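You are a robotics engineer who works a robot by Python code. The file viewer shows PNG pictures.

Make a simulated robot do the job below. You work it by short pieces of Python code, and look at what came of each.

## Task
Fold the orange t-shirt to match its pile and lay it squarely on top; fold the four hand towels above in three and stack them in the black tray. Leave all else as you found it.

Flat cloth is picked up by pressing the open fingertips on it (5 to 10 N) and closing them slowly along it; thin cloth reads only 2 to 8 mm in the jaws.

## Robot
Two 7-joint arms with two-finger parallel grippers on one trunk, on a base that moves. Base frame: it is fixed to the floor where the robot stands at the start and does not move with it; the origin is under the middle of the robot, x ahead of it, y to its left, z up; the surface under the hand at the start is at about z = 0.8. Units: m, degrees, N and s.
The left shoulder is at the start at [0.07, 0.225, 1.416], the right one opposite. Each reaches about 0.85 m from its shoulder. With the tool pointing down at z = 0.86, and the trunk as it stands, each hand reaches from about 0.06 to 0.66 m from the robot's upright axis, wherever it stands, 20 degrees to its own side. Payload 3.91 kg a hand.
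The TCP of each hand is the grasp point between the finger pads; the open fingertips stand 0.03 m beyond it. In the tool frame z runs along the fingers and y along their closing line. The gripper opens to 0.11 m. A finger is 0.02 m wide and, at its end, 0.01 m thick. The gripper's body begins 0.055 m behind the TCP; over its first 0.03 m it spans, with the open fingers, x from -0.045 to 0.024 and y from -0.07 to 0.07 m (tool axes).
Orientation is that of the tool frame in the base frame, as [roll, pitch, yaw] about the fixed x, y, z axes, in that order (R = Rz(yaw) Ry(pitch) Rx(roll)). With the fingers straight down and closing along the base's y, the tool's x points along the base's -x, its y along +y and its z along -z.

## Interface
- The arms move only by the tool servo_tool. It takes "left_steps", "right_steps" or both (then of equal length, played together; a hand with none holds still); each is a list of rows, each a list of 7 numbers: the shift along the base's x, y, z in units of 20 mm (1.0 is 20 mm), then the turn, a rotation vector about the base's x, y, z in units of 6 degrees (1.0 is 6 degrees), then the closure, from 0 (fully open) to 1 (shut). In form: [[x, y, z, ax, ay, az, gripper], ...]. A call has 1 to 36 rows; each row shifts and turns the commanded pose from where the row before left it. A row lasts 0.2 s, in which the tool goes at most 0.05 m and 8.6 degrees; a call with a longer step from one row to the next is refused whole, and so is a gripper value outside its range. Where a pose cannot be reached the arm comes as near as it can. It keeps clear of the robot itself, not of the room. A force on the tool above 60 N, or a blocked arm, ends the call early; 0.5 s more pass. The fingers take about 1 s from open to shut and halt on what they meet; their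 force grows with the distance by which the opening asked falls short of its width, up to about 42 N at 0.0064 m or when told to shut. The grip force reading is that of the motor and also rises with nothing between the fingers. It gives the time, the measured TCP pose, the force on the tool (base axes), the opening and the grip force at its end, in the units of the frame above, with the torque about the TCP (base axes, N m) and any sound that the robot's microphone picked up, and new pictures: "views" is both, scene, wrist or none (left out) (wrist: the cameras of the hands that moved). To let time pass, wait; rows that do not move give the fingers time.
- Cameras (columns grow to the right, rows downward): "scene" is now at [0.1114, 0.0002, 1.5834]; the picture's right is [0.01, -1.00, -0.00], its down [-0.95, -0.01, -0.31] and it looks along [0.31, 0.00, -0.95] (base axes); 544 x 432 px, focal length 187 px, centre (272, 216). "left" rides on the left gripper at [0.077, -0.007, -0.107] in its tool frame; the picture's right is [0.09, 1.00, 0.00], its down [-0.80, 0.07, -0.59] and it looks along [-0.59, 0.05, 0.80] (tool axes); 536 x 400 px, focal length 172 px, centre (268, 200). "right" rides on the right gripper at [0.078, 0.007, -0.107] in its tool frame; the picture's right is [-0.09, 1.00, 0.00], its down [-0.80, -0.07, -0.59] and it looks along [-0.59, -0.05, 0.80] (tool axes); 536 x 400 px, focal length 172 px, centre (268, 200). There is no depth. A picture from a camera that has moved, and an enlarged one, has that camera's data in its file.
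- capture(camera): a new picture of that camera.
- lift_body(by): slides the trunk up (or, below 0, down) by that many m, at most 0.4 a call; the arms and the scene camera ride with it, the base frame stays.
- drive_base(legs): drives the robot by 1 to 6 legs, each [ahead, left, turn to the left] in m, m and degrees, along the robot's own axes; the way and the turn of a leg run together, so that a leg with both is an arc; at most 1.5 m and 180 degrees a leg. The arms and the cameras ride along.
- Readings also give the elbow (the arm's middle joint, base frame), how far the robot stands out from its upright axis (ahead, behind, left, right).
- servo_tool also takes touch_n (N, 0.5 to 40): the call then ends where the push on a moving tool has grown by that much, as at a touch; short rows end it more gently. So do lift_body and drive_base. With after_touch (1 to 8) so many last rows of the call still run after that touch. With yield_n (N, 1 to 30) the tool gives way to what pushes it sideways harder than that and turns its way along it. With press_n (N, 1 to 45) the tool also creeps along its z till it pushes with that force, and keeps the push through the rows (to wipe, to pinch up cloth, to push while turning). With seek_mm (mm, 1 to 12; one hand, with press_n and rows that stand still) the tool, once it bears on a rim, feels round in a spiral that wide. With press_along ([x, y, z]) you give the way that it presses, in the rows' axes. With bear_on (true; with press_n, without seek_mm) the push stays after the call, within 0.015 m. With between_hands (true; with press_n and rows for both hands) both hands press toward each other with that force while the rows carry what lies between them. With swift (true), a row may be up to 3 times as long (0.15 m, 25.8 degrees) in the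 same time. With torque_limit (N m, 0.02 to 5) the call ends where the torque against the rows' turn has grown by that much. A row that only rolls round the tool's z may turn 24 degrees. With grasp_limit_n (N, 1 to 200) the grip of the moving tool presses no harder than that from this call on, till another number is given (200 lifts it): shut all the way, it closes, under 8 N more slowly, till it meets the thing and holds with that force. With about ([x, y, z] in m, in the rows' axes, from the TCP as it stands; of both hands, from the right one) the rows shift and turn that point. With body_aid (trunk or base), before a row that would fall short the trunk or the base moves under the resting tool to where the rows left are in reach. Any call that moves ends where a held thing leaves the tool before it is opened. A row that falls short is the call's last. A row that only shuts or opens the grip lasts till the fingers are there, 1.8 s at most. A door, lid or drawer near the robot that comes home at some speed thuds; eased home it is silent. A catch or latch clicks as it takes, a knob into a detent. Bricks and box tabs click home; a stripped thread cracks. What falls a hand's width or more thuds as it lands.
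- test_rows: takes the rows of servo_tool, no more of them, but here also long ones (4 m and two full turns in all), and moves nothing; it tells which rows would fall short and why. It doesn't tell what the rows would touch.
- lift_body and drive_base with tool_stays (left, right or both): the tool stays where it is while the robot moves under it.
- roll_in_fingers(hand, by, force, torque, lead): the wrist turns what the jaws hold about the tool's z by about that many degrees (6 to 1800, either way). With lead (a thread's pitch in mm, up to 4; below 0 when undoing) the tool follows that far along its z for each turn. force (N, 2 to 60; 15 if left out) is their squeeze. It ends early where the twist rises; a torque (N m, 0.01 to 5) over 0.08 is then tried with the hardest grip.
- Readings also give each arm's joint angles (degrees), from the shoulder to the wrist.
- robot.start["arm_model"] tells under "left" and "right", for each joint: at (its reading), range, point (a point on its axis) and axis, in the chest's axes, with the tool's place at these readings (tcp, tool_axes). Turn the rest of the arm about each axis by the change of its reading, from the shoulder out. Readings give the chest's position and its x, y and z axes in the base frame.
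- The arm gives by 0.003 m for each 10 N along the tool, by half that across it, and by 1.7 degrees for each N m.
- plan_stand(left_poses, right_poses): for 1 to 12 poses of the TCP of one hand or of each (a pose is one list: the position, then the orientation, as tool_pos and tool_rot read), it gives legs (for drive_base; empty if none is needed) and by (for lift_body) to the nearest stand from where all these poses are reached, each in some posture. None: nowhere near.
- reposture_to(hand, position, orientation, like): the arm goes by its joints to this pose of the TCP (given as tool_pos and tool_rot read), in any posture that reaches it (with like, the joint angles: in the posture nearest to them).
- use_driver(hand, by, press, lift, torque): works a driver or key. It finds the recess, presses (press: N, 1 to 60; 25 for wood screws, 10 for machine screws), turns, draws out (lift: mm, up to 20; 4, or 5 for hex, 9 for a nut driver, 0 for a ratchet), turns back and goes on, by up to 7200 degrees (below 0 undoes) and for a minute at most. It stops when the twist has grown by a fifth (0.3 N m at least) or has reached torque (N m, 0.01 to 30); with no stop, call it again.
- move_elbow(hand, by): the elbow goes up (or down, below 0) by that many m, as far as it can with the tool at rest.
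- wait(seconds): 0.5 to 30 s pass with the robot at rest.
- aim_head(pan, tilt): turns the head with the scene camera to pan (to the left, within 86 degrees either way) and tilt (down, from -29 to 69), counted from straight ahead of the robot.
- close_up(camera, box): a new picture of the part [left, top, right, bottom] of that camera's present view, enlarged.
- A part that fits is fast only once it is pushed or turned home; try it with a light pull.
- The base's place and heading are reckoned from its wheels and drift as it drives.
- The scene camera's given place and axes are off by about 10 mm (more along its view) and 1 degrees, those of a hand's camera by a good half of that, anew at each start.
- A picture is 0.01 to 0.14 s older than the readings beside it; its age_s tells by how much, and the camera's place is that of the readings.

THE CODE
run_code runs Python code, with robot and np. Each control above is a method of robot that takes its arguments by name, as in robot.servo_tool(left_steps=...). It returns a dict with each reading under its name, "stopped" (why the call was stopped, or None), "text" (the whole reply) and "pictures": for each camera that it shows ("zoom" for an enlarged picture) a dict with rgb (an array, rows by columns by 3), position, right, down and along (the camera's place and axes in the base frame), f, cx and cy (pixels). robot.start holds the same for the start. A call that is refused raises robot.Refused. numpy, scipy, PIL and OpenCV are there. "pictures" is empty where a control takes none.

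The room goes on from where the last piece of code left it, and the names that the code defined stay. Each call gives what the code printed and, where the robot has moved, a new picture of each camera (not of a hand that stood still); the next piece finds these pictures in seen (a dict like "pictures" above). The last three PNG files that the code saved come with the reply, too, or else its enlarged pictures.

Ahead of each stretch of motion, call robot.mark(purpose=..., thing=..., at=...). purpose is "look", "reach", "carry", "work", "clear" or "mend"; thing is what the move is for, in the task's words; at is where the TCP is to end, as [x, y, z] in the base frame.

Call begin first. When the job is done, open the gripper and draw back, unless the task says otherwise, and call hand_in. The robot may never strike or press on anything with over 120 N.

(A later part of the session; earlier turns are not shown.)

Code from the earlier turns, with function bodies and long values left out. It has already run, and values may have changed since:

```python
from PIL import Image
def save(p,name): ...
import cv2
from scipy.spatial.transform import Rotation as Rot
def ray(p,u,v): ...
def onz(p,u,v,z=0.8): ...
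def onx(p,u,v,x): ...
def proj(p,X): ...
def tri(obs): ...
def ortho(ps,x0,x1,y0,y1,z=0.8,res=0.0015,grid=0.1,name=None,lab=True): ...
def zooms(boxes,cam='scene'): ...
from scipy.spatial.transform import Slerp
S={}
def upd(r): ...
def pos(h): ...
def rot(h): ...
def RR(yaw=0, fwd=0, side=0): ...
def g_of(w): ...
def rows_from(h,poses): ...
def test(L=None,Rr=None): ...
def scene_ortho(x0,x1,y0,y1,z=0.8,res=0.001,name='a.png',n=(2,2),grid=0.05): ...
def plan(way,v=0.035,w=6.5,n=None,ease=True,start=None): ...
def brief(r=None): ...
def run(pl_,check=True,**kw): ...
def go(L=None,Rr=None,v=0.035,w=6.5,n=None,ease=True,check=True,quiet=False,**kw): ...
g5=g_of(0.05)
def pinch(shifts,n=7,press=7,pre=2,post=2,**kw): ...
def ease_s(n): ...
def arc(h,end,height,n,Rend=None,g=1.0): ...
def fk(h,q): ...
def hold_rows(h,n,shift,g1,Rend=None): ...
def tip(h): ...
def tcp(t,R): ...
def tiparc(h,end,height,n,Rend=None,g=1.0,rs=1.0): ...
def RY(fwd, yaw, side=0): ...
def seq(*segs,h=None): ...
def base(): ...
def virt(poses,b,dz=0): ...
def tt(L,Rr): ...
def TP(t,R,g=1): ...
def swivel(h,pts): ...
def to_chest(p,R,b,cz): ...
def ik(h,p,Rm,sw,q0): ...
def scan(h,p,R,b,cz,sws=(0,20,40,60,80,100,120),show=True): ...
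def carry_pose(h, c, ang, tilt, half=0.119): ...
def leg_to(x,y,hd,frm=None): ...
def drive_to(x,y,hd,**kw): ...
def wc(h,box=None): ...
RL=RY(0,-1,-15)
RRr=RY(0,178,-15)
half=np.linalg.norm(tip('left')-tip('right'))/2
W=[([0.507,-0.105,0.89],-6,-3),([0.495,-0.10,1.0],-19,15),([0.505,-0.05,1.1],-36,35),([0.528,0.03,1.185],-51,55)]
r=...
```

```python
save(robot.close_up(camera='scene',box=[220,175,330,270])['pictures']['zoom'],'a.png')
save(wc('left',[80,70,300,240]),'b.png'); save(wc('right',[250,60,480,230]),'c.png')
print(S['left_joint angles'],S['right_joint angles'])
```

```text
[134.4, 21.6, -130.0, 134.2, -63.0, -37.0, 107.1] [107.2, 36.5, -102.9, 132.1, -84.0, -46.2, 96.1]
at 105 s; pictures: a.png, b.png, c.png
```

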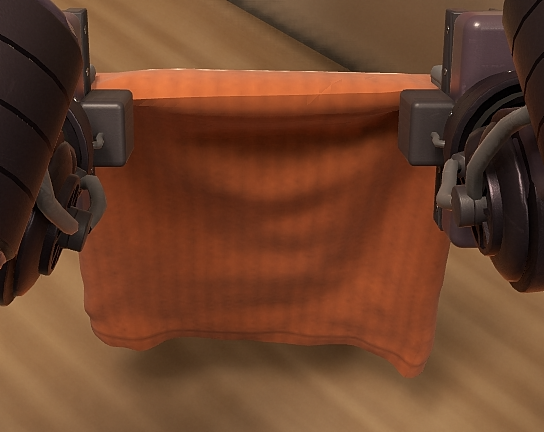

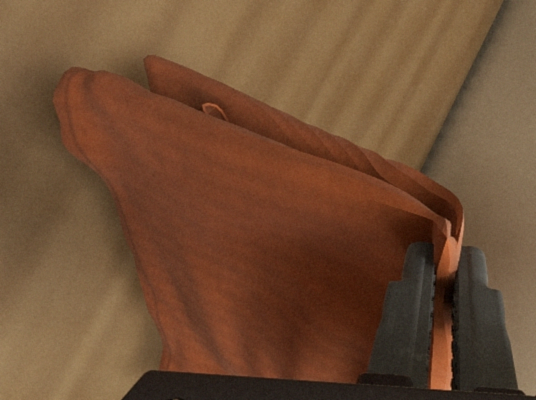

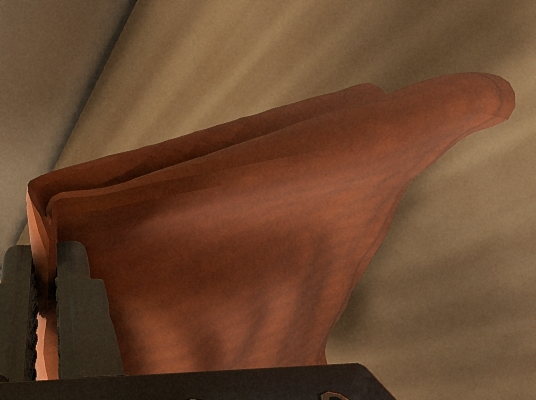

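```python
r=drive_to(-0.06,-0.635,0); brief(r)
ps4,raw4=scene_ortho(0.1,0.8,-0.95,-0.3,name='c.png',res=0.0008,n=(2,2),z=0.83)
a=ortho([wc('left')],0.1,0.8,-0.95,-0.3,z=0.83,name='a.png',res=0.0008,grid=0.05)
a=ortho([wc('right')],0.1,0.8,-0.95,-0.3,z=0.83,name='b.png',res=0.0008,grid=0.05)
```

```text
STOPPED: stopped in leg 1: the robot was blocked (the scanner: something stands in the base's way); the commanded pose is now the measured one
left [ 0.4663 -0.3684  1.1997] [124.8, -0.3, 100.2] F [-1.1, -0.8, -2.8] w 0.0068 gf 34.0 elb [0.228, -0.199, 1.556]
right [ 0.5059 -0.5892  1.2001] [-125.3, 0.1, -79.8] F [0.0, 2.1, -0.9] w 0.007 gf 11.5 elb [0.382, -0.89, 1.437]
t 111.1 base [0.0087, -0.5611, 10.0] chest [0.0111, -0.5631, 1.3664]
  > stops so far: 1
  > stopped in leg 1: the robot was blocked (the scanner: something stands in the base's way); the commanded pose is now the measured one
at 111 s; pictures: scene, right, left, c.png, a.png, b.png
```

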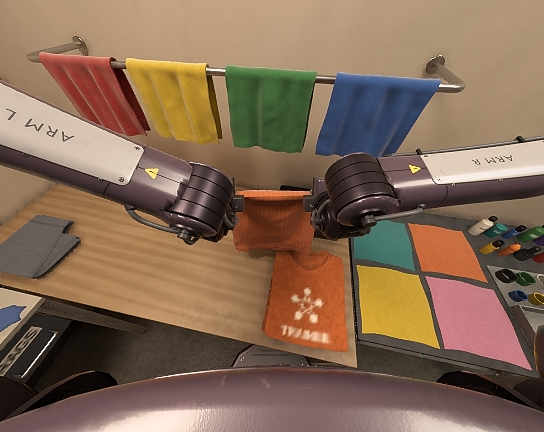

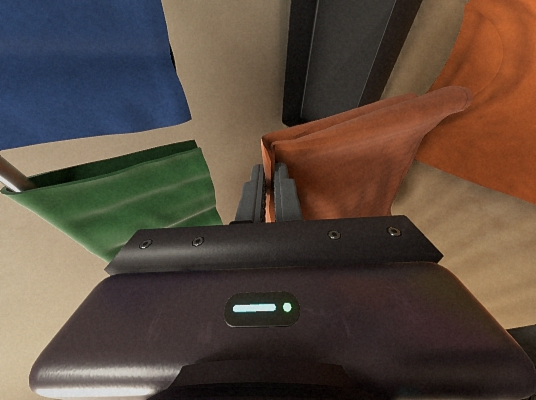

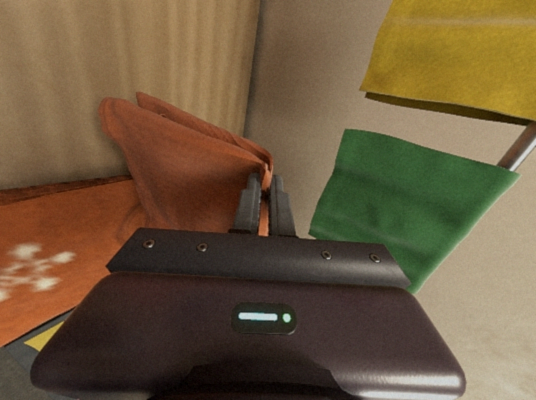

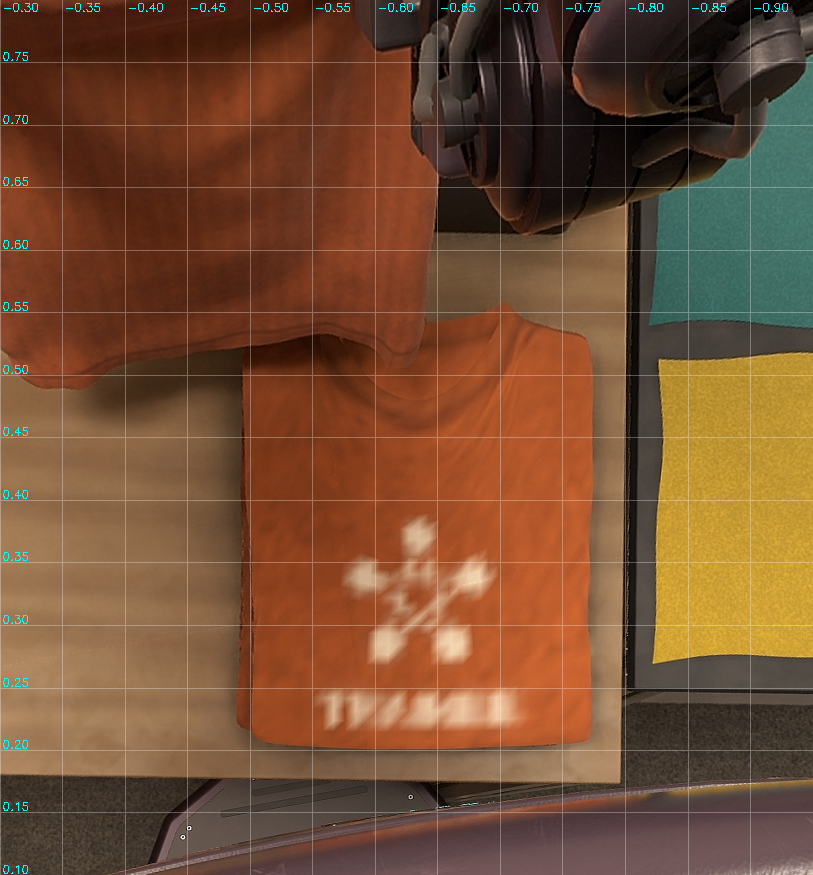

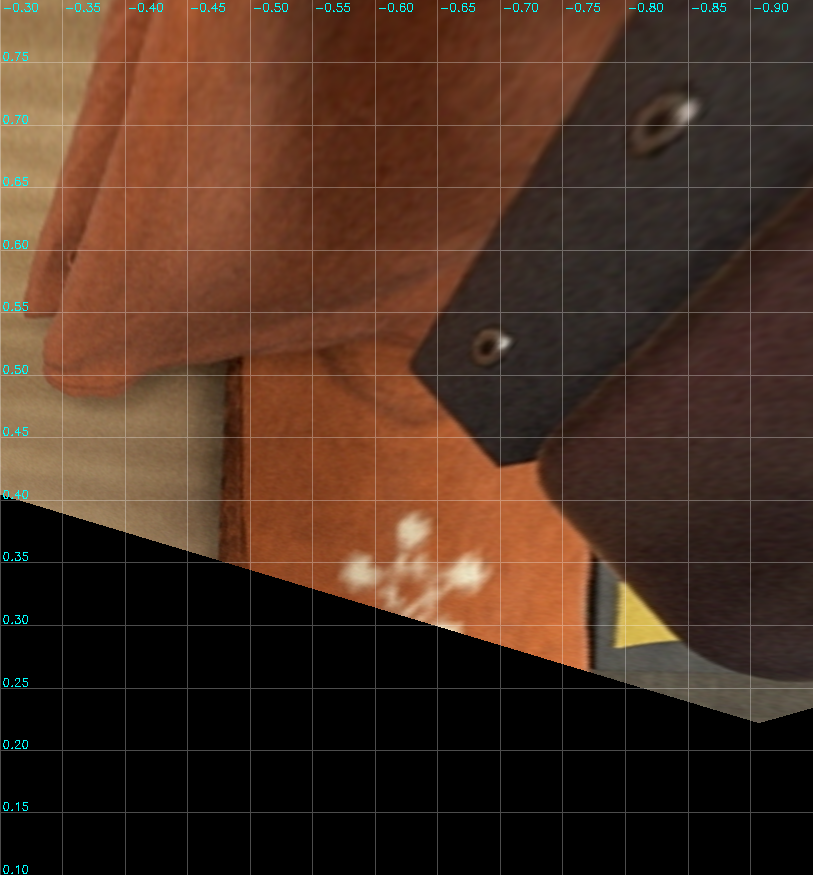

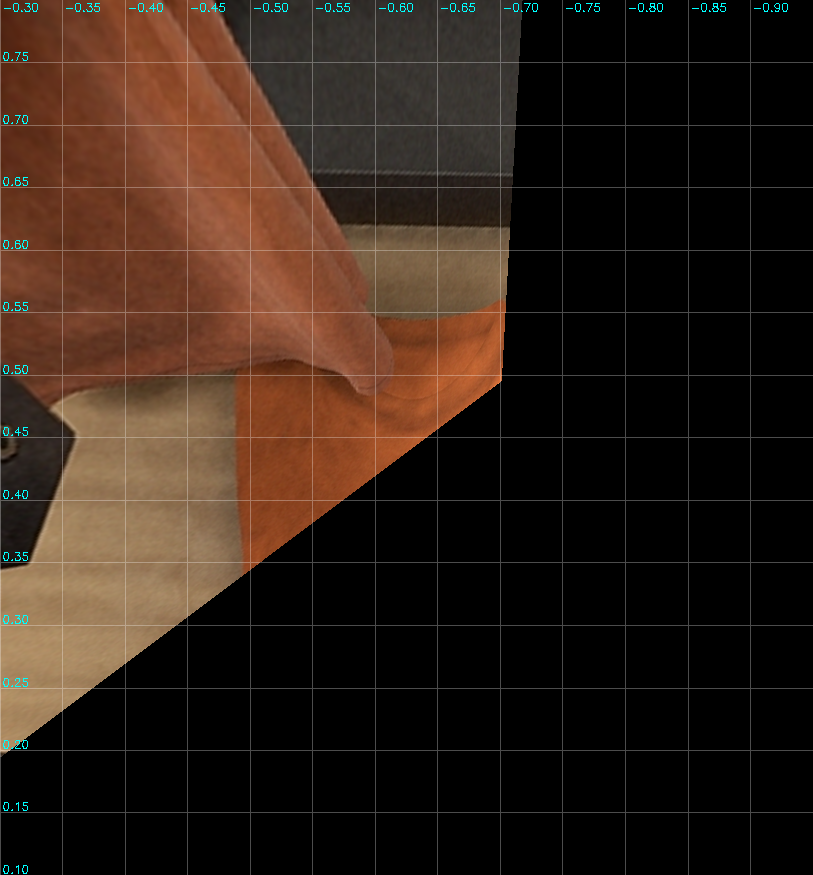

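```python
r=drive_to(-0.10,-0.60,0); brief(r)
ps4,raw4=scene_ortho(0.1,0.8,-0.95,-0.3,name='c.png',res=0.0008,n=(2,2),z=0.83)
a=ortho([wc('left')],0.1,0.8,-0.95,-0.3,z=0.83,name='a.png',res=0.0008,grid=0.05)
a=ortho([wc('right')],0.1,0.8,-0.95,-0.3,z=0.83,name='b.png',res=0.0008,grid=0.05)
print(tip('left'),tip('right'))
```

```text
left [ 0.3834 -0.4908  1.2006] [124.7, -0.4, 90.2] F [-0.3, -1.6, -2.4] w 0.0068 gf 34.7 elb [0.181, -0.282, 1.556]
right [ 0.384  -0.7149  1.2009] [-125.2, 0.1, -89.8] F [1.7, 3.3, -0.7] w 0.007 gf 11.6 elb [0.211, -0.989, 1.437]
t 112.9 base [-0.1039, -0.6017, 0.1] chest [-0.0995, -0.6034, 1.3664]
  > stops so far: 1
[ 0.40806375 -0.49059468  1.18352203] [ 0.40851409 -0.71478425  1.18360706]
at 115 s; pictures: scene, right, left, c.png, a.png, b.png
```

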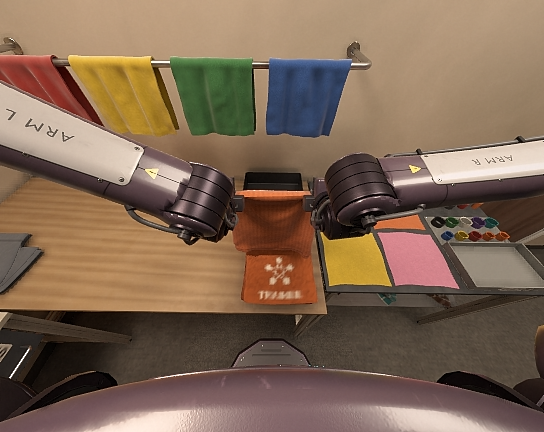

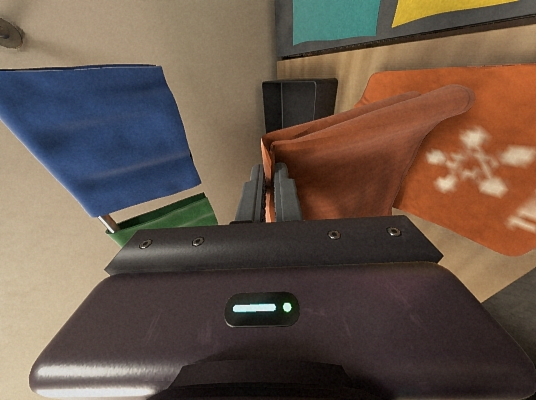

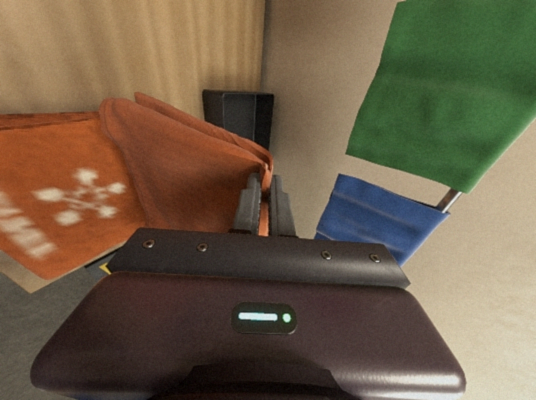

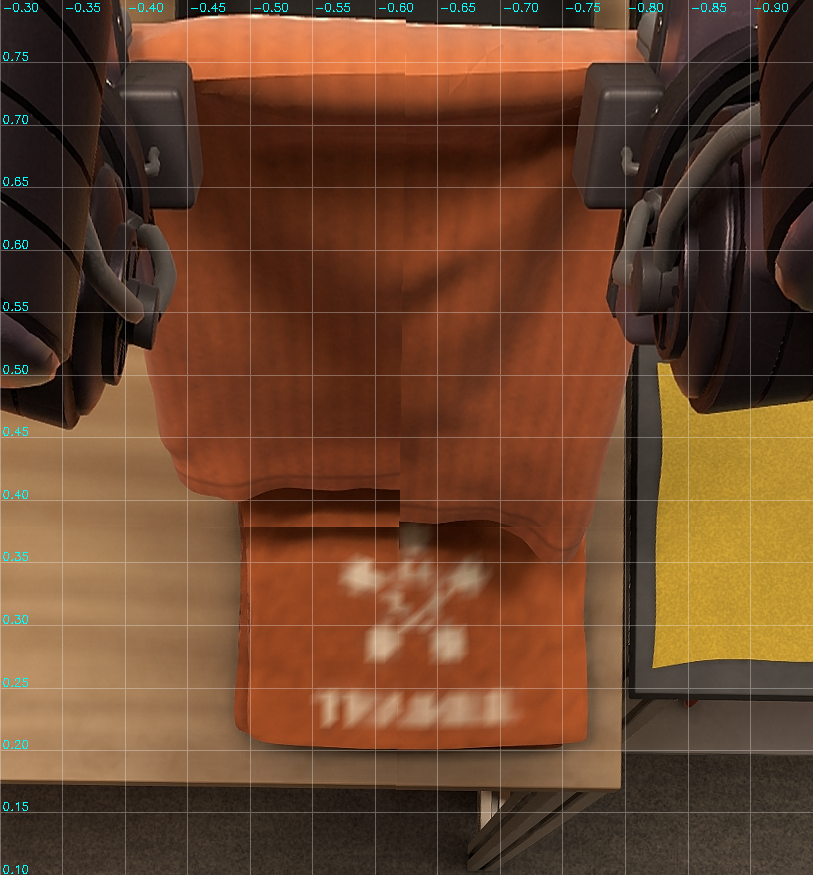

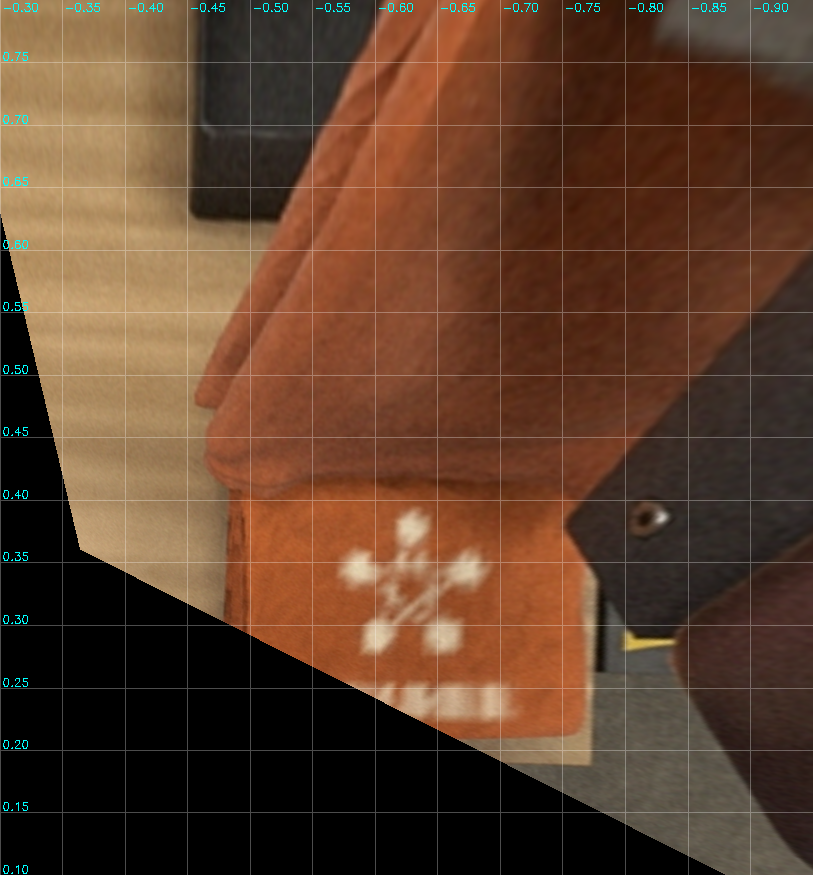

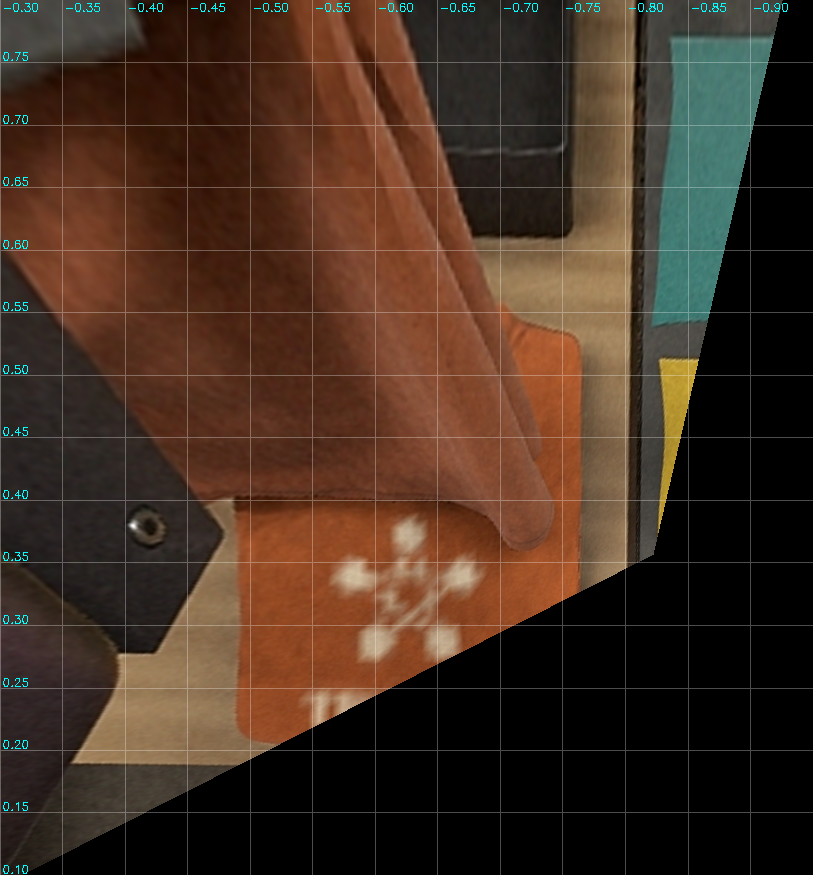

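```python
yc=-0.632; an=-91.5
W1=[([0.52,-0.625,1.185],-91,55),([0.595,yc,1.165],an,55)]
W2=[([0.592,yc,1.138],an,55),([0.51,yc,1.108],an,55),([0.435,yc,1.052],an,56),([0.36,yc,0.987],an,58),([0.30,yc,0.922],an,60),([0.262,yc,0.865],an,62)]
p1=plan({h:[carry_pose(h,*w_,half=half) for w_ in W1] for h in('left','right')},v=0.025)
p2=plan({h:[carry_pose(h,*w_,half=half) for w_ in W2] for h in('left','right')},v=0.022,start={h:p1[h][-1] for h in p1})
pp={h:p1[h]+p2[h] for h in p1}; print(len(pp['left']))
r=run(pp,views='both'); brief(r)
ps4,raw4=scene_ortho(0.1,0.8,-0.95,-0.3,name='c.png',res=0.0008,n=(2,2),z=0.84)
```

```text
34
left [ 0.2396 -0.5193  0.8791] [118.3, 0.1, 88.5] F [-1.0, 0.1, -1.5] w 0.0068 gf 34.2 elb [0.231, -0.35, 1.223]
right [ 0.2342 -0.7431  0.8789] [-118.0, 0.0, -91.3] F [1.1, 4.0, 0.8] w 0.007 gf 11.2 elb [0.23, -0.881, 1.23]
t 123.7 base [-0.1036, -0.6015, 0.1] chest [-0.0973, -0.6023, 1.3671]
  > left joints allow a turn about the tool's z of: [60.0, -80.0]
  > right joints allow a turn about the tool's z of: [60.0, -60.0]
  > stops so far: 1
at 124 s; pictures: scene, right, left, c.png
```

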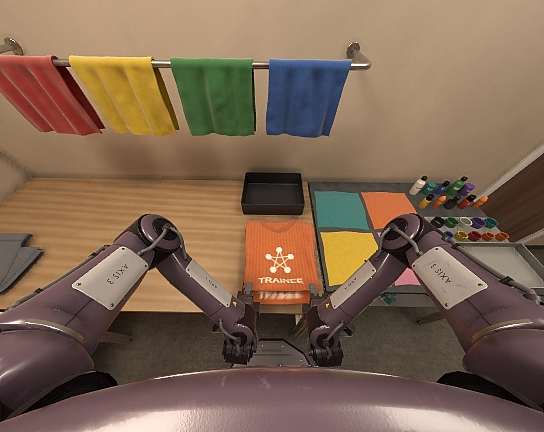

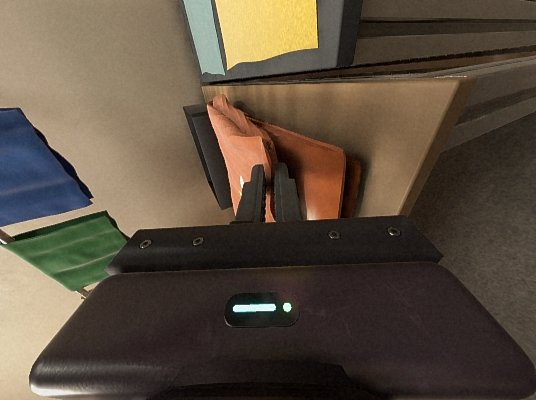

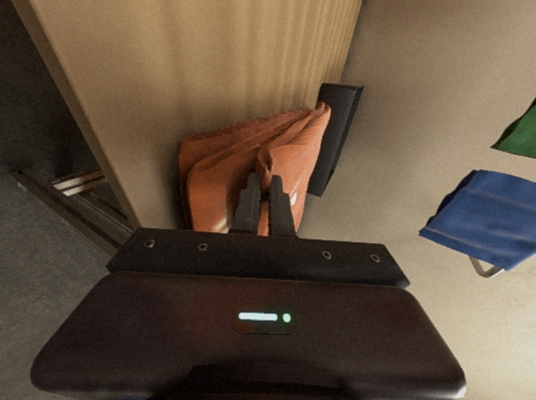

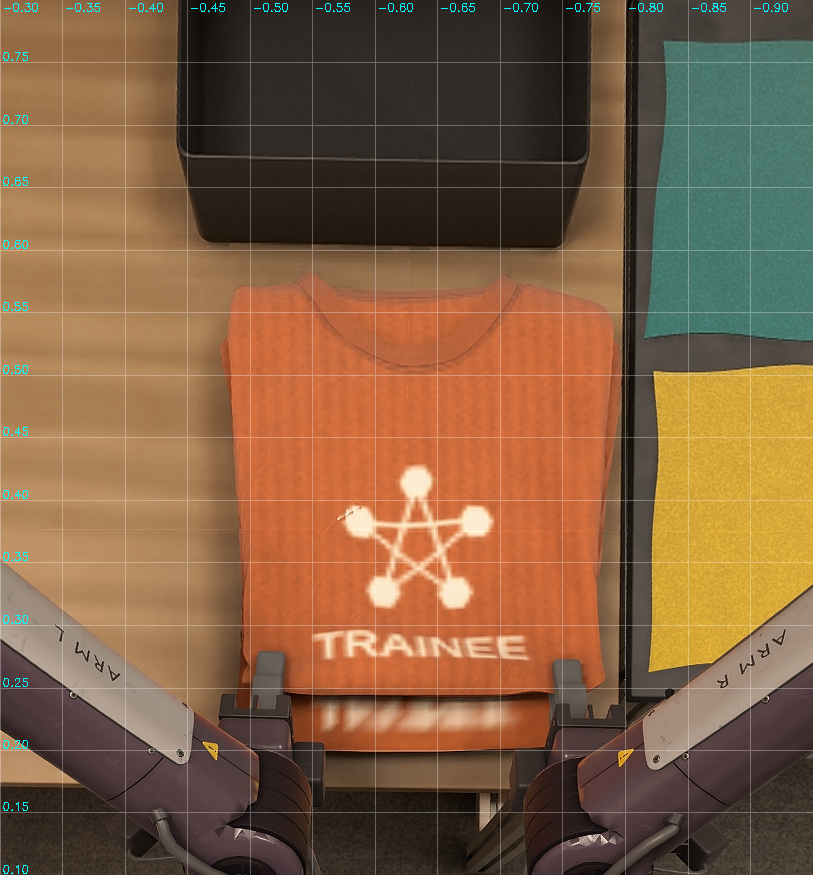

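```python
W=[([0.232,-0.631,0.852],-91,64)]
r=go([carry_pose('left',*w_,half=half) for w_ in W],[carry_pose('right',*w_,half=half) for w_ in W],v=0.01,views='both')
ps4,raw4=scene_ortho(0.15,0.65,-0.85,-0.42,name='c.png',res=0.0006,n=(1,2),z=0.85)
save(wc('left',[170,85,350,235]),'a.png'); save(wc('right',[190,80,370,230]),'b.png')
```

```text
left [ 0.207  -0.5188  0.8645] [115.5, 0.1, 88.7] F [-0.2, 1.7, 0.2] w 0.0068 gf 34.3 elb [0.21, -0.354, 1.191]
right [ 0.2028 -0.7419  0.8648] [-115.9, -0.1, -91.3] F [2.0, 2.2, 0.0] w 0.007 gf 11.7 elb [0.211, -0.881, 1.198]
t 125.5 base [-0.1036, -0.6015, 0.1] chest [-0.0978, -0.6024, 1.3669]
  > left joints allow a turn about the tool's z of: [50.0, -80.0]
  > right joints allow a turn about the tool's z of: [60.0, -60.0]
  > stops so far: 1
at 125 s; pictures: scene, right, left, c.png, a.png, b.png
```

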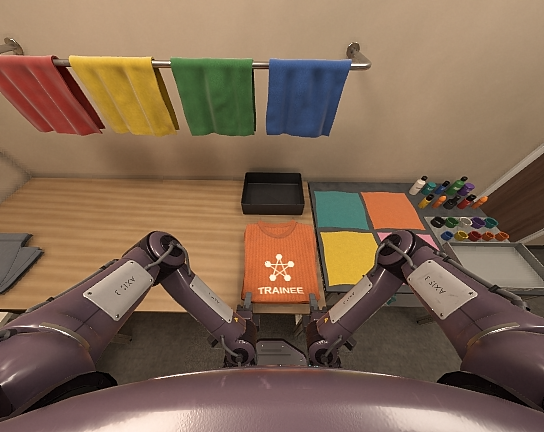

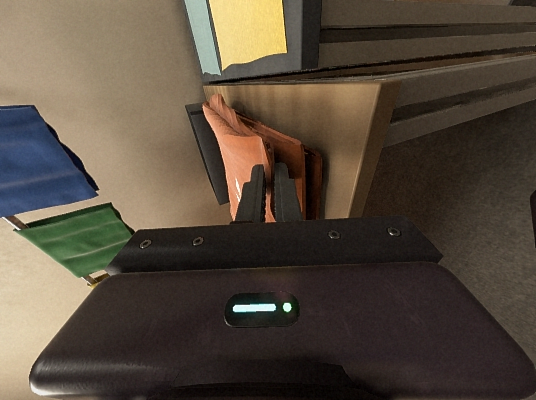

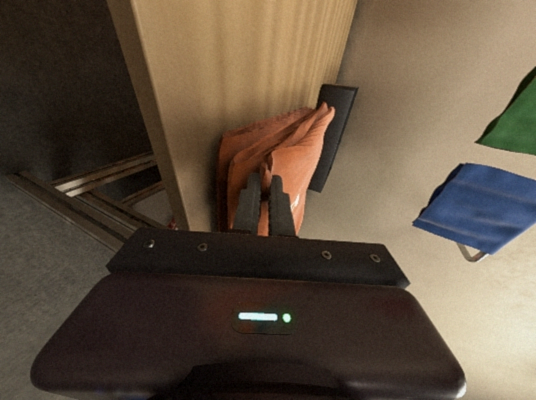

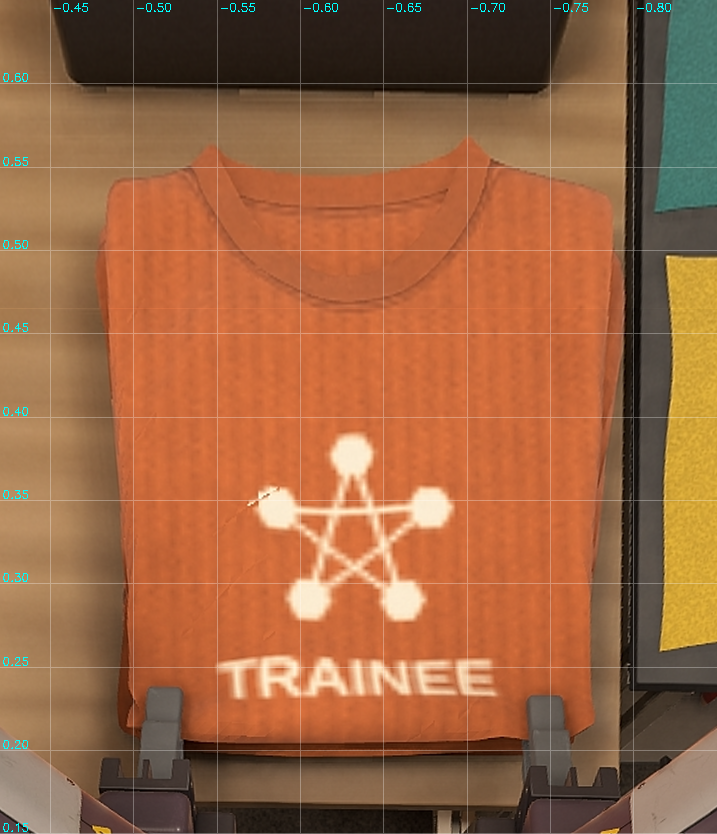

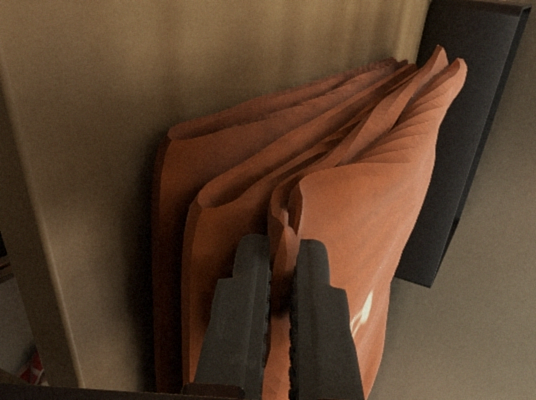

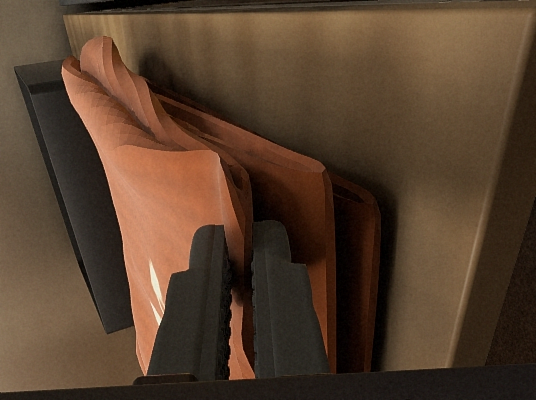

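```python
robot.mark(purpose='clear',thing='folded orange t-shirt on its pile',at=[0.12,-0.63,0.93])
g2=g_of(0.024); pp={}
for h in('left','right'):
    t=tip(h);R=rot(h)
    R2=carry_pose(h,[0,0,0],-90,40)[1]
    pp[h]=seq((t+[-0.003,0,0],R,1,1),(t+[-0.003,0,0.002],R,g2,3),(t+[-0.003,0,0.002],R,g2,1),(t+[-0.03,0,0.004],R,g2,3),(t+[-0.06,0,0.012],R,g2,2),(t+[-0.05,0.02 if h=='left' else -0.02,0.08],R2,g2,4),h=h)
r=run(pp,views='both'); brief(r)
ps4,raw4=scene_ortho(0.15,0.65,-0.85,-0.42,name='c.png',res=0.0006,n=(1,2),z=0.845)
a=ortho([wc('left'),wc('left',[220,90,400,260])],0.15,0.65,-0.85,-0.42,z=0.845,name='a.png',res=0.0006,grid=0.05)
a=ortho([wc('right'),wc('right',[130,80,310,250])],0.15,0.65,-0.85,-0.42,z=0.845,name='b.png',res=0.0006,grid=0.05)
```

```text
left [ 0.1653 -0.5003  0.9554] [140.3, -0.4, 90.2] F [-0.9, 0.7, -0.5] w 0.0236 gf 0.0 elb [0.164, -0.204, 1.218]
right [ 0.1605 -0.763   0.9553] [-140.1, 0.2, -90.0] F [-0.5, 3.4, -0.5] w 0.0238 gf 0.0 elb [0.199, -0.993, 1.268]
t 129.1 base [-0.1036, -0.6015, 0.1] chest [-0.0979, -0.6028, 1.3657]
  > left joints allow a turn about the tool's z of: [60.0, -140.0]
  > right joints allow a turn about the tool's z of: [90.0, -270.0]
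  > stops so far: 1
at 129 s; pictures: scene, right, left, c.png, a.png, b.png
```

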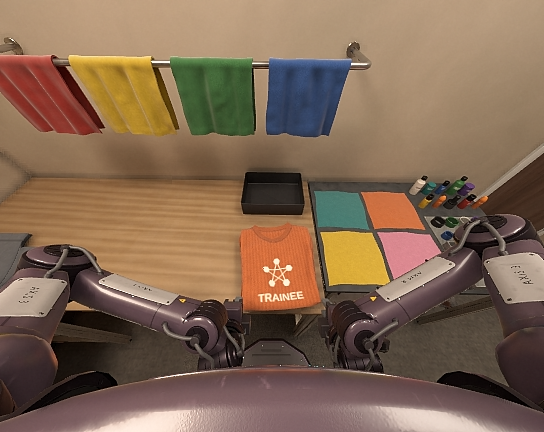

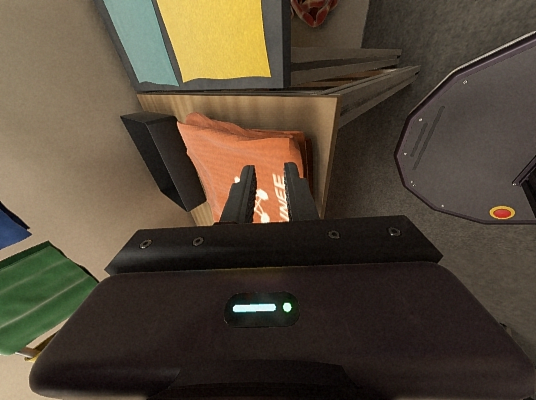

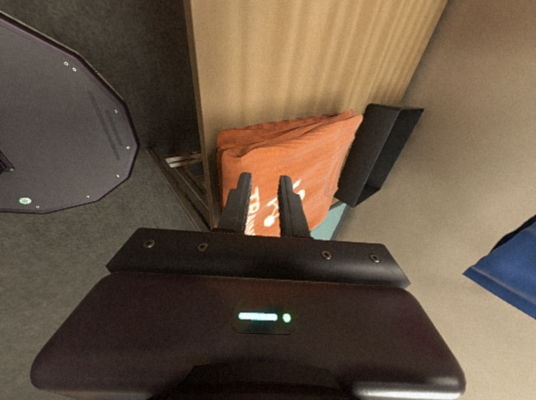

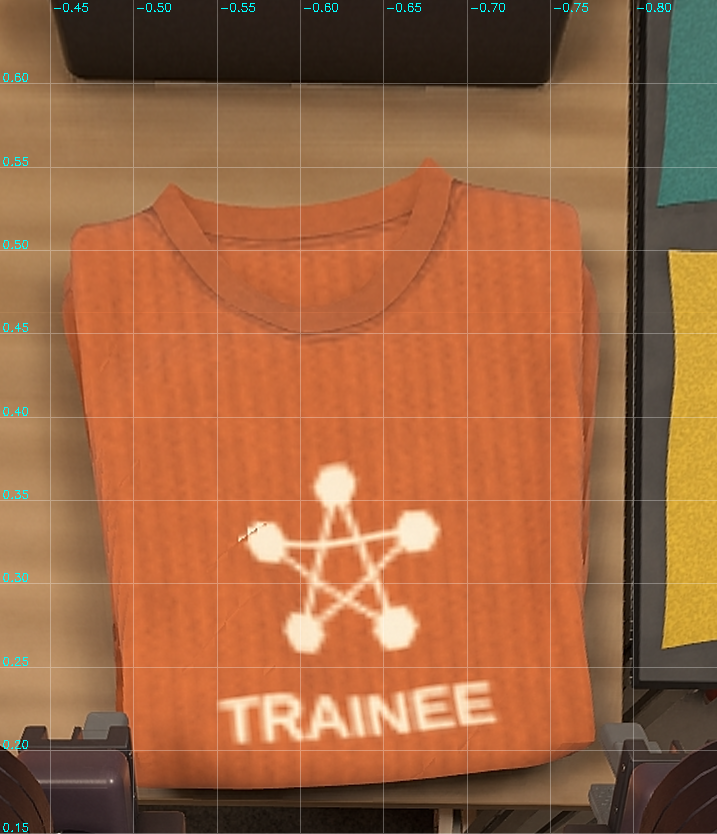

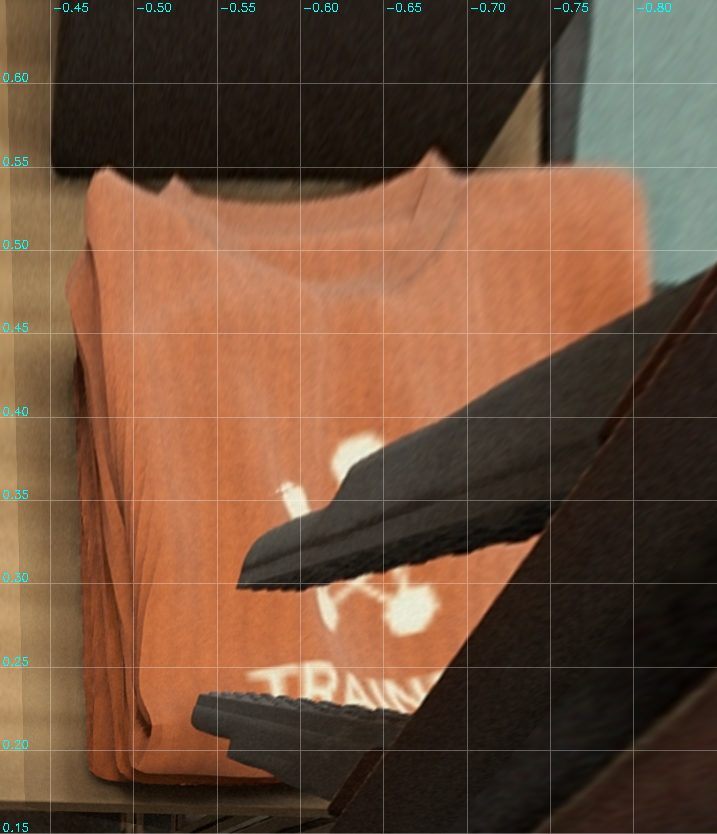

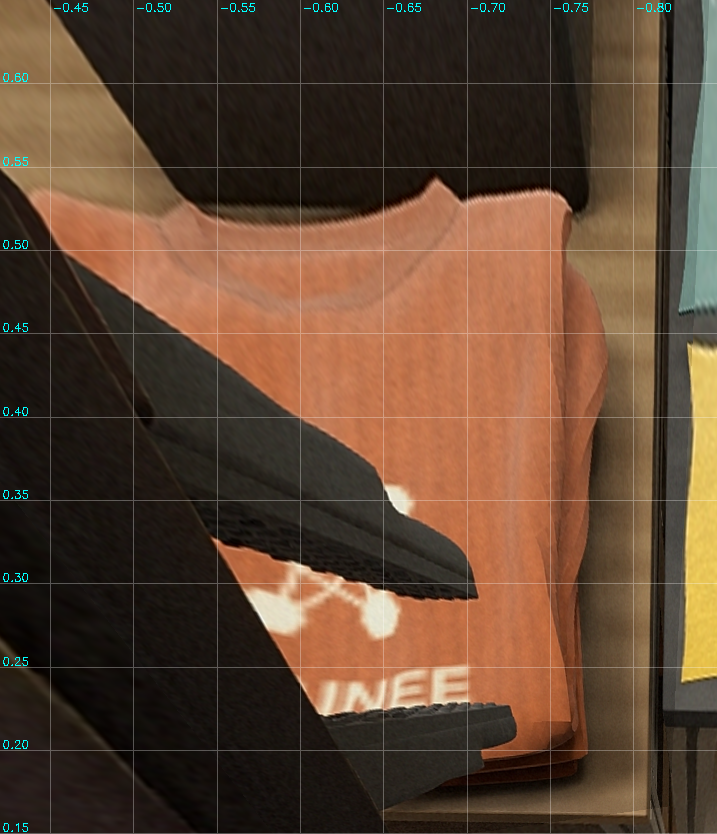

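```python
zl=wc('left',[210,95,380,190]); save(zl,'a.png')
zs_=robot.close_up(camera='scene',box=[232,215,330,318])['pictures']['zoom']; save(zs_,'b.png')
sc=dict(zs_); sc['position']=np.array(sc['position'])+[0.007,0,0]
def tri_or(ptA,ptB,zA,zB): pass
# shoulder corner and hem corner from the two plane projections
def inter(pa,A,pb,B):
    ua=proj(pa,A); ub=proj(pb,B); return tri([(pa,*ua),(pb,*ub)])
print('shoulder',inter(zl,[0.548,-0.482,0.845],sc,[0.513+0.007,-0.467,0.845]))
print('hem corner',inter(zl,[0.475,-0.460,0.845],sc,[0.47+0.007,-0.458,0.845]))
print('collar',inter(zl,[0.546,-0.525,0.845],sc,[0.54+0.007,-0.523,0.845]))
```

```text
shoulder [ 0.50585518 -0.47330272  0.86406415]
hem corner [ 0.47656626 -0.45907353  0.84479792]
collar [ 0.54602641 -0.52398527  0.84552045]
at 129 s; pictures: a.png, b.png
```

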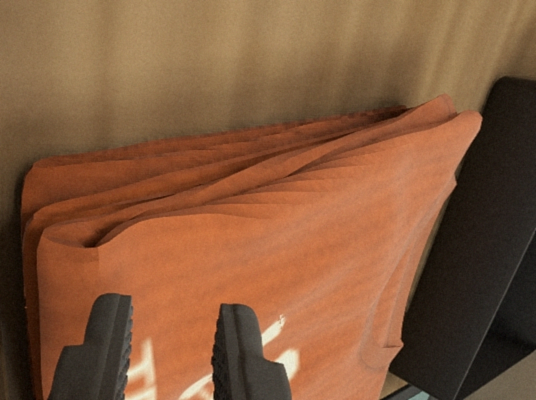

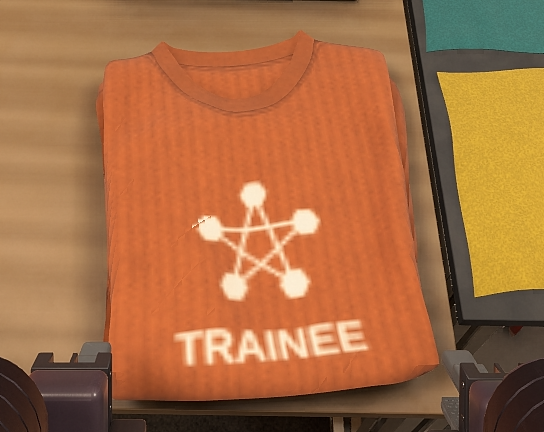

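```python
print(S['left_joint angles'],S['right_joint angles'])
g6=g_of(0.06)
bG=(0.08,-0.43,0)
for nm,Rg in (('cam near',RY(0,0,-60)),('cam far',RY(0,180,-60))):
    L=[TP([0.44,-0.42,0.90],Slerp([0,1],Rot.concatenate([rot('left'),Rg]))(0.6)),TP([0.455,-0.44,0.862],Rg),TP([0.455,-0.493,0.848],Rg),TP([0.48,-0.515,0.855],Rot.from_euler('z',-5,degrees=True)*Rg),TP([0.48,-0.43,0.87],Rg)]
    print(nm,tt(virt(L,bG),None))
    scan('left',L[2][0],Rg,bG,1.366)
print()
for pitch in (135,150,160):
    R=RY(pitch,-90); scan('left',tcp([0.712,-0.33,1.205],R),R,bG,1.366,sws=(-20,0,20,40,60,80,100))
for t,pitch in (([0.6,-0.33,1.35],120),([0.52,-0.33,1.5],105),([0.47,-0.33,1.68],100),([0.6,-0.33,1.35],85),([0.45,-0.33,1.1],60),([0.32,-0.33,0.97],30),([0.36,-0.33,0.95],10),([0.47,-0.33,0.83],-10)):
    R=RY(pitch,-90); scan('left',tcp(t,R),R,bG,1.366,sws=(-20,0,20,40,60,80,100,120))
```

```text
[55.1, 38.6, -116.7, 132.4, -45.9, -92.6, 66.3] [70.1, 36.3, -133.3, 135.5, -62.4, -89.3, 96.1]
cam near every row is in reach
left [ 0.46 -0.47  0.86] 0:1 -1 -2 70 -76 -28 69 | 20:4 10 -20 73 -67 -13 79 | 40:11 21 -40 77 -55 0 90 | 60:23 30 -63 80 -38 10 104 | 80:39 34 -90 83 -18 16 120 | 100:56 31 -118 83 3 18 137 | 120:69 21 -142 82 25 15 154
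cam far left hand would fall short: row 1, 2, 3, 4, 5 (row 1: joint 3 at its end ; short by 0.079 m and 38.0 degrees; another posture of the arm reaches the last pose; )
left [ 0.46 -0.47  0.86] 0:1 -1 -2 70 -76 -28 -110 | 20:4 10 -20 73 -67 -13 -100 | 40:11 21 -40 77 -55 0 -89 | 60:23 30 -63 80 -38 10 -75 | 80:39 34 -90 83 -18 16 -59 | 100:56 31 -118 83 3 18 -42 | 120:69 21 -142 82 25 15 -25

left [ 0.69 -0.33  1.18] -20:6 -16 0 80 -15 46 -114 | 0:9 -2 -21 79 23 45 -87 | 20:19 7 -44 73 55 35 -66 | 40:31 13 -66 66 76 20 -52
left [ 0.7  -0.33  1.18] 
left [ 0.7  -0.33  1.18] -20:32 -13 -10 36 42 89 -64 | 0:28 -7 -4 43 -22 86 -121 | 20:37 -4 -6 30 -51 93 -148 | 40:42 -3 -11 22 -58 100 -157 | 60:46 -3 -16 16 -61 106 -160 | 80:49 -3 -21 12 -63 110 -162
left [ 0.57 -0.33  1.34] -20:-15 -13 -22 130 6 3 -115 | 0:-6 3 -32 130 27 1 -107 | 20:5 19 -45 129 47 -2 -99 | 40:22 30 -62 127 67 -9 -93
left [ 0.49 -0.33  1.49] 
left [ 0.44 -0.33  1.67] 
left [ 0.57 -0.33  1.35] 60:49 39 -41 139 -49 -89 13 | 80:73 53 -76 141 4 -87 -12 | 100:105 46 -117 139 56 -89 -37
left [ 0.42 -0.33  1.12] 
left [ 0.3  -0.33  1.  ] 20:1 42 -59 141 -69 -96 47 | 40:30 51 -93 143 -32 -92 34 | 60:60 44 -130 143 8 -91 18
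left [ 0.35 -0.33  0.98] -20:-29 -3 -11 132 -64 -101 -19 | 0:-26 17 -26 135 -22 -96 -36 | 20:-12 33 -49 135 25 -96 -58 | 40:13 39 -78 132 67 -101 -75 | 100:78 30 -111 131 -77 -34 100 | 120:96 20 -128 133 -60 -28 106
left [ 0.48 -0.33  0.86] -20:8 -16 11 76 -83 -109 -12 | 0:1 0 -24 88 27 -100 -92 | 80:48 24 -77 77 -81 -26 47 | 100:63 24 -100 80 -70 -11 55 | 120:77 19 -122 84 -56 1 65
at 129 s; pictures: scene
```

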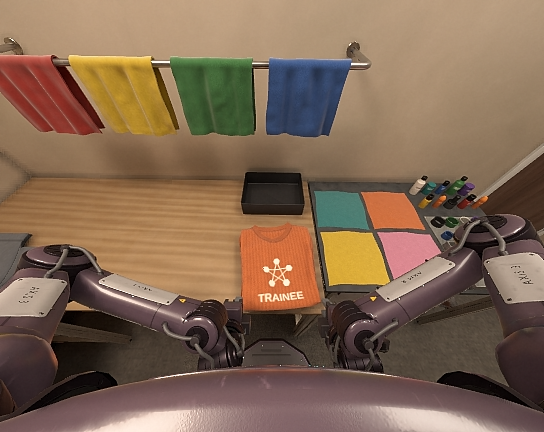

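```python
robot.mark(purpose='mend',thing='orange t-shirt, square it on the pile',at=[0.455,-0.467,0.863])
r=drive_to(0.0,-0.43,0)
Rg=RY(0,3,-60)
mid=Slerp([0,1],Rot.concatenate([rot('left'),Rg]))(0.6)
r=go([TP([0.40,-0.36,0.905],mid,g_of(0.045)),TP([0.455,-0.435,0.858],Rg,g6)],None,w=8,views='both')
zl=wc('left',[120,60,400,260]); save(zl,'a.png')
ps4,raw4=scene_ortho(0.15,0.65,-0.85,-0.36,name='c.png',res=0.0006,n=(1,2),z=0.85)
def marks(p,pts,name):
    im=p['rgb'].copy()
    for X,c in pts:
        u,v=proj(p,X); cv2.circle(im,(int(u),int(v)),3,c,1)
    Image.fromarray(im).save(name)
marks(zl,[([0.455,y,z],(0,255,0) if z>0.83 else (0,255,255)) for y in (-0.46,-0.48,-0.50) for z in (0.80,0.82,0.84,0.86)],'a.png')
```

```text
left [ 0.4551 -0.4095  0.873 ] [-120.2, -2.7, -178.6] F [-1.9, -2.1, -1.2] w 0.0606 gf 0.0 elb [0.21, -0.081, 1.128]
right [ 0.2641 -0.5905  0.9549] [-140.1, 0.1, -90.0] F [0.2, 2.5, -0.5] w 0.0238 gf 0.0 elb [0.301, -0.822, 1.267]
t 135.6 base [0.0025, -0.4286, 0.0] chest [0.0062, -0.4298, 1.365]
  > left joints allow a turn about the tool's z of: [330.0, -90.0]
  > stops so far: 1
at 136 s; pictures: scene, right, left, c.png, a.png
```

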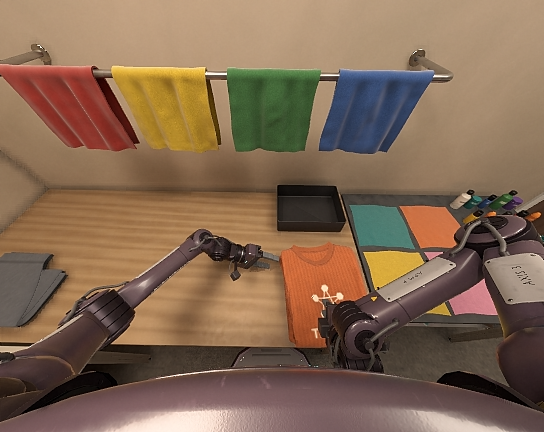

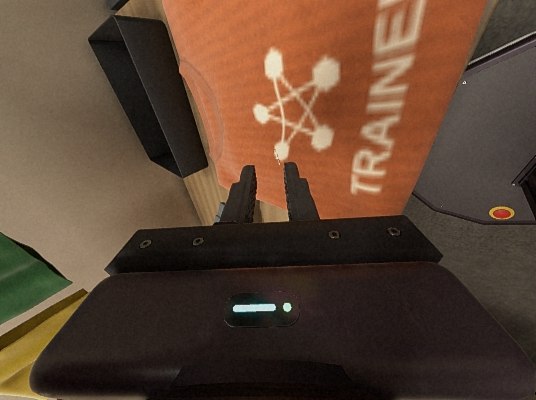

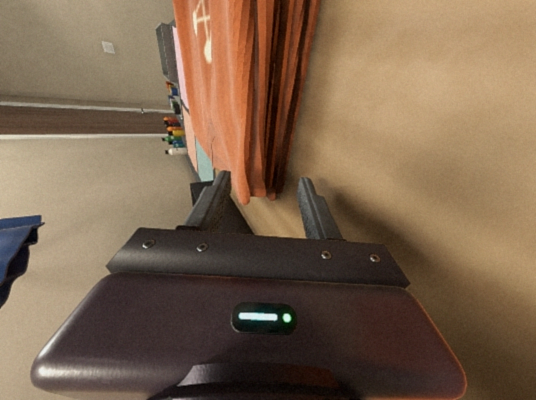

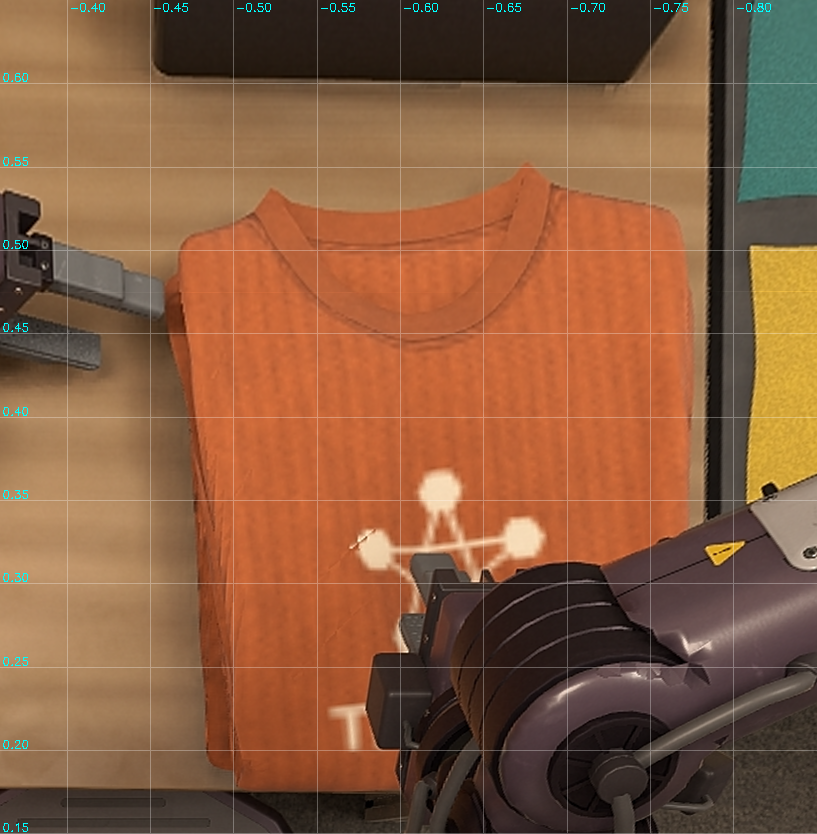

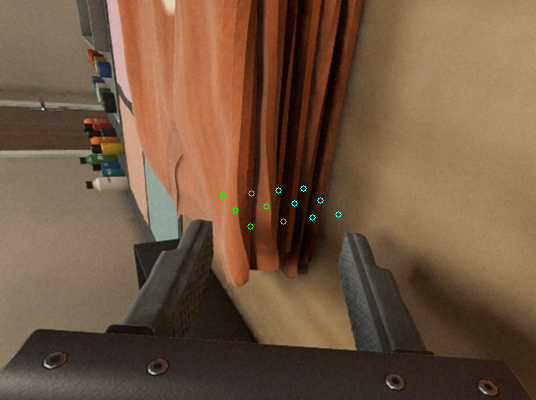

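```python
zs_=robot.close_up(camera='scene',box=[268,235,318,355])['pictures']['zoom']; save(zs_,'b.png')
ps5=[robot.close_up(camera='scene',box=b)['pictures']['zoom'] for b in ([268,235,338,295],[268,290,338,355])]
_=ortho(ps5,0.15,0.58,-0.60,-0.42,z=0.805,name='a.png',res=0.0005,grid=0.02)
zl=wc('left',[170,0,370,210]); save(zl,'c.png')
print([np.round(onz(zl,u,v,0.802),3) for u,v in [(362,0),(330,150),(300,300),(283,372)]])
```

```text
[array([ 0.319, -0.481,  0.802]), array([ 0.37 , -0.481,  0.802]), array([ 0.451, -0.48 ,  0.802]), array([ 0.509, -0.481,  0.802])]
at 136 s; pictures: b.png, a.png, c.png
```

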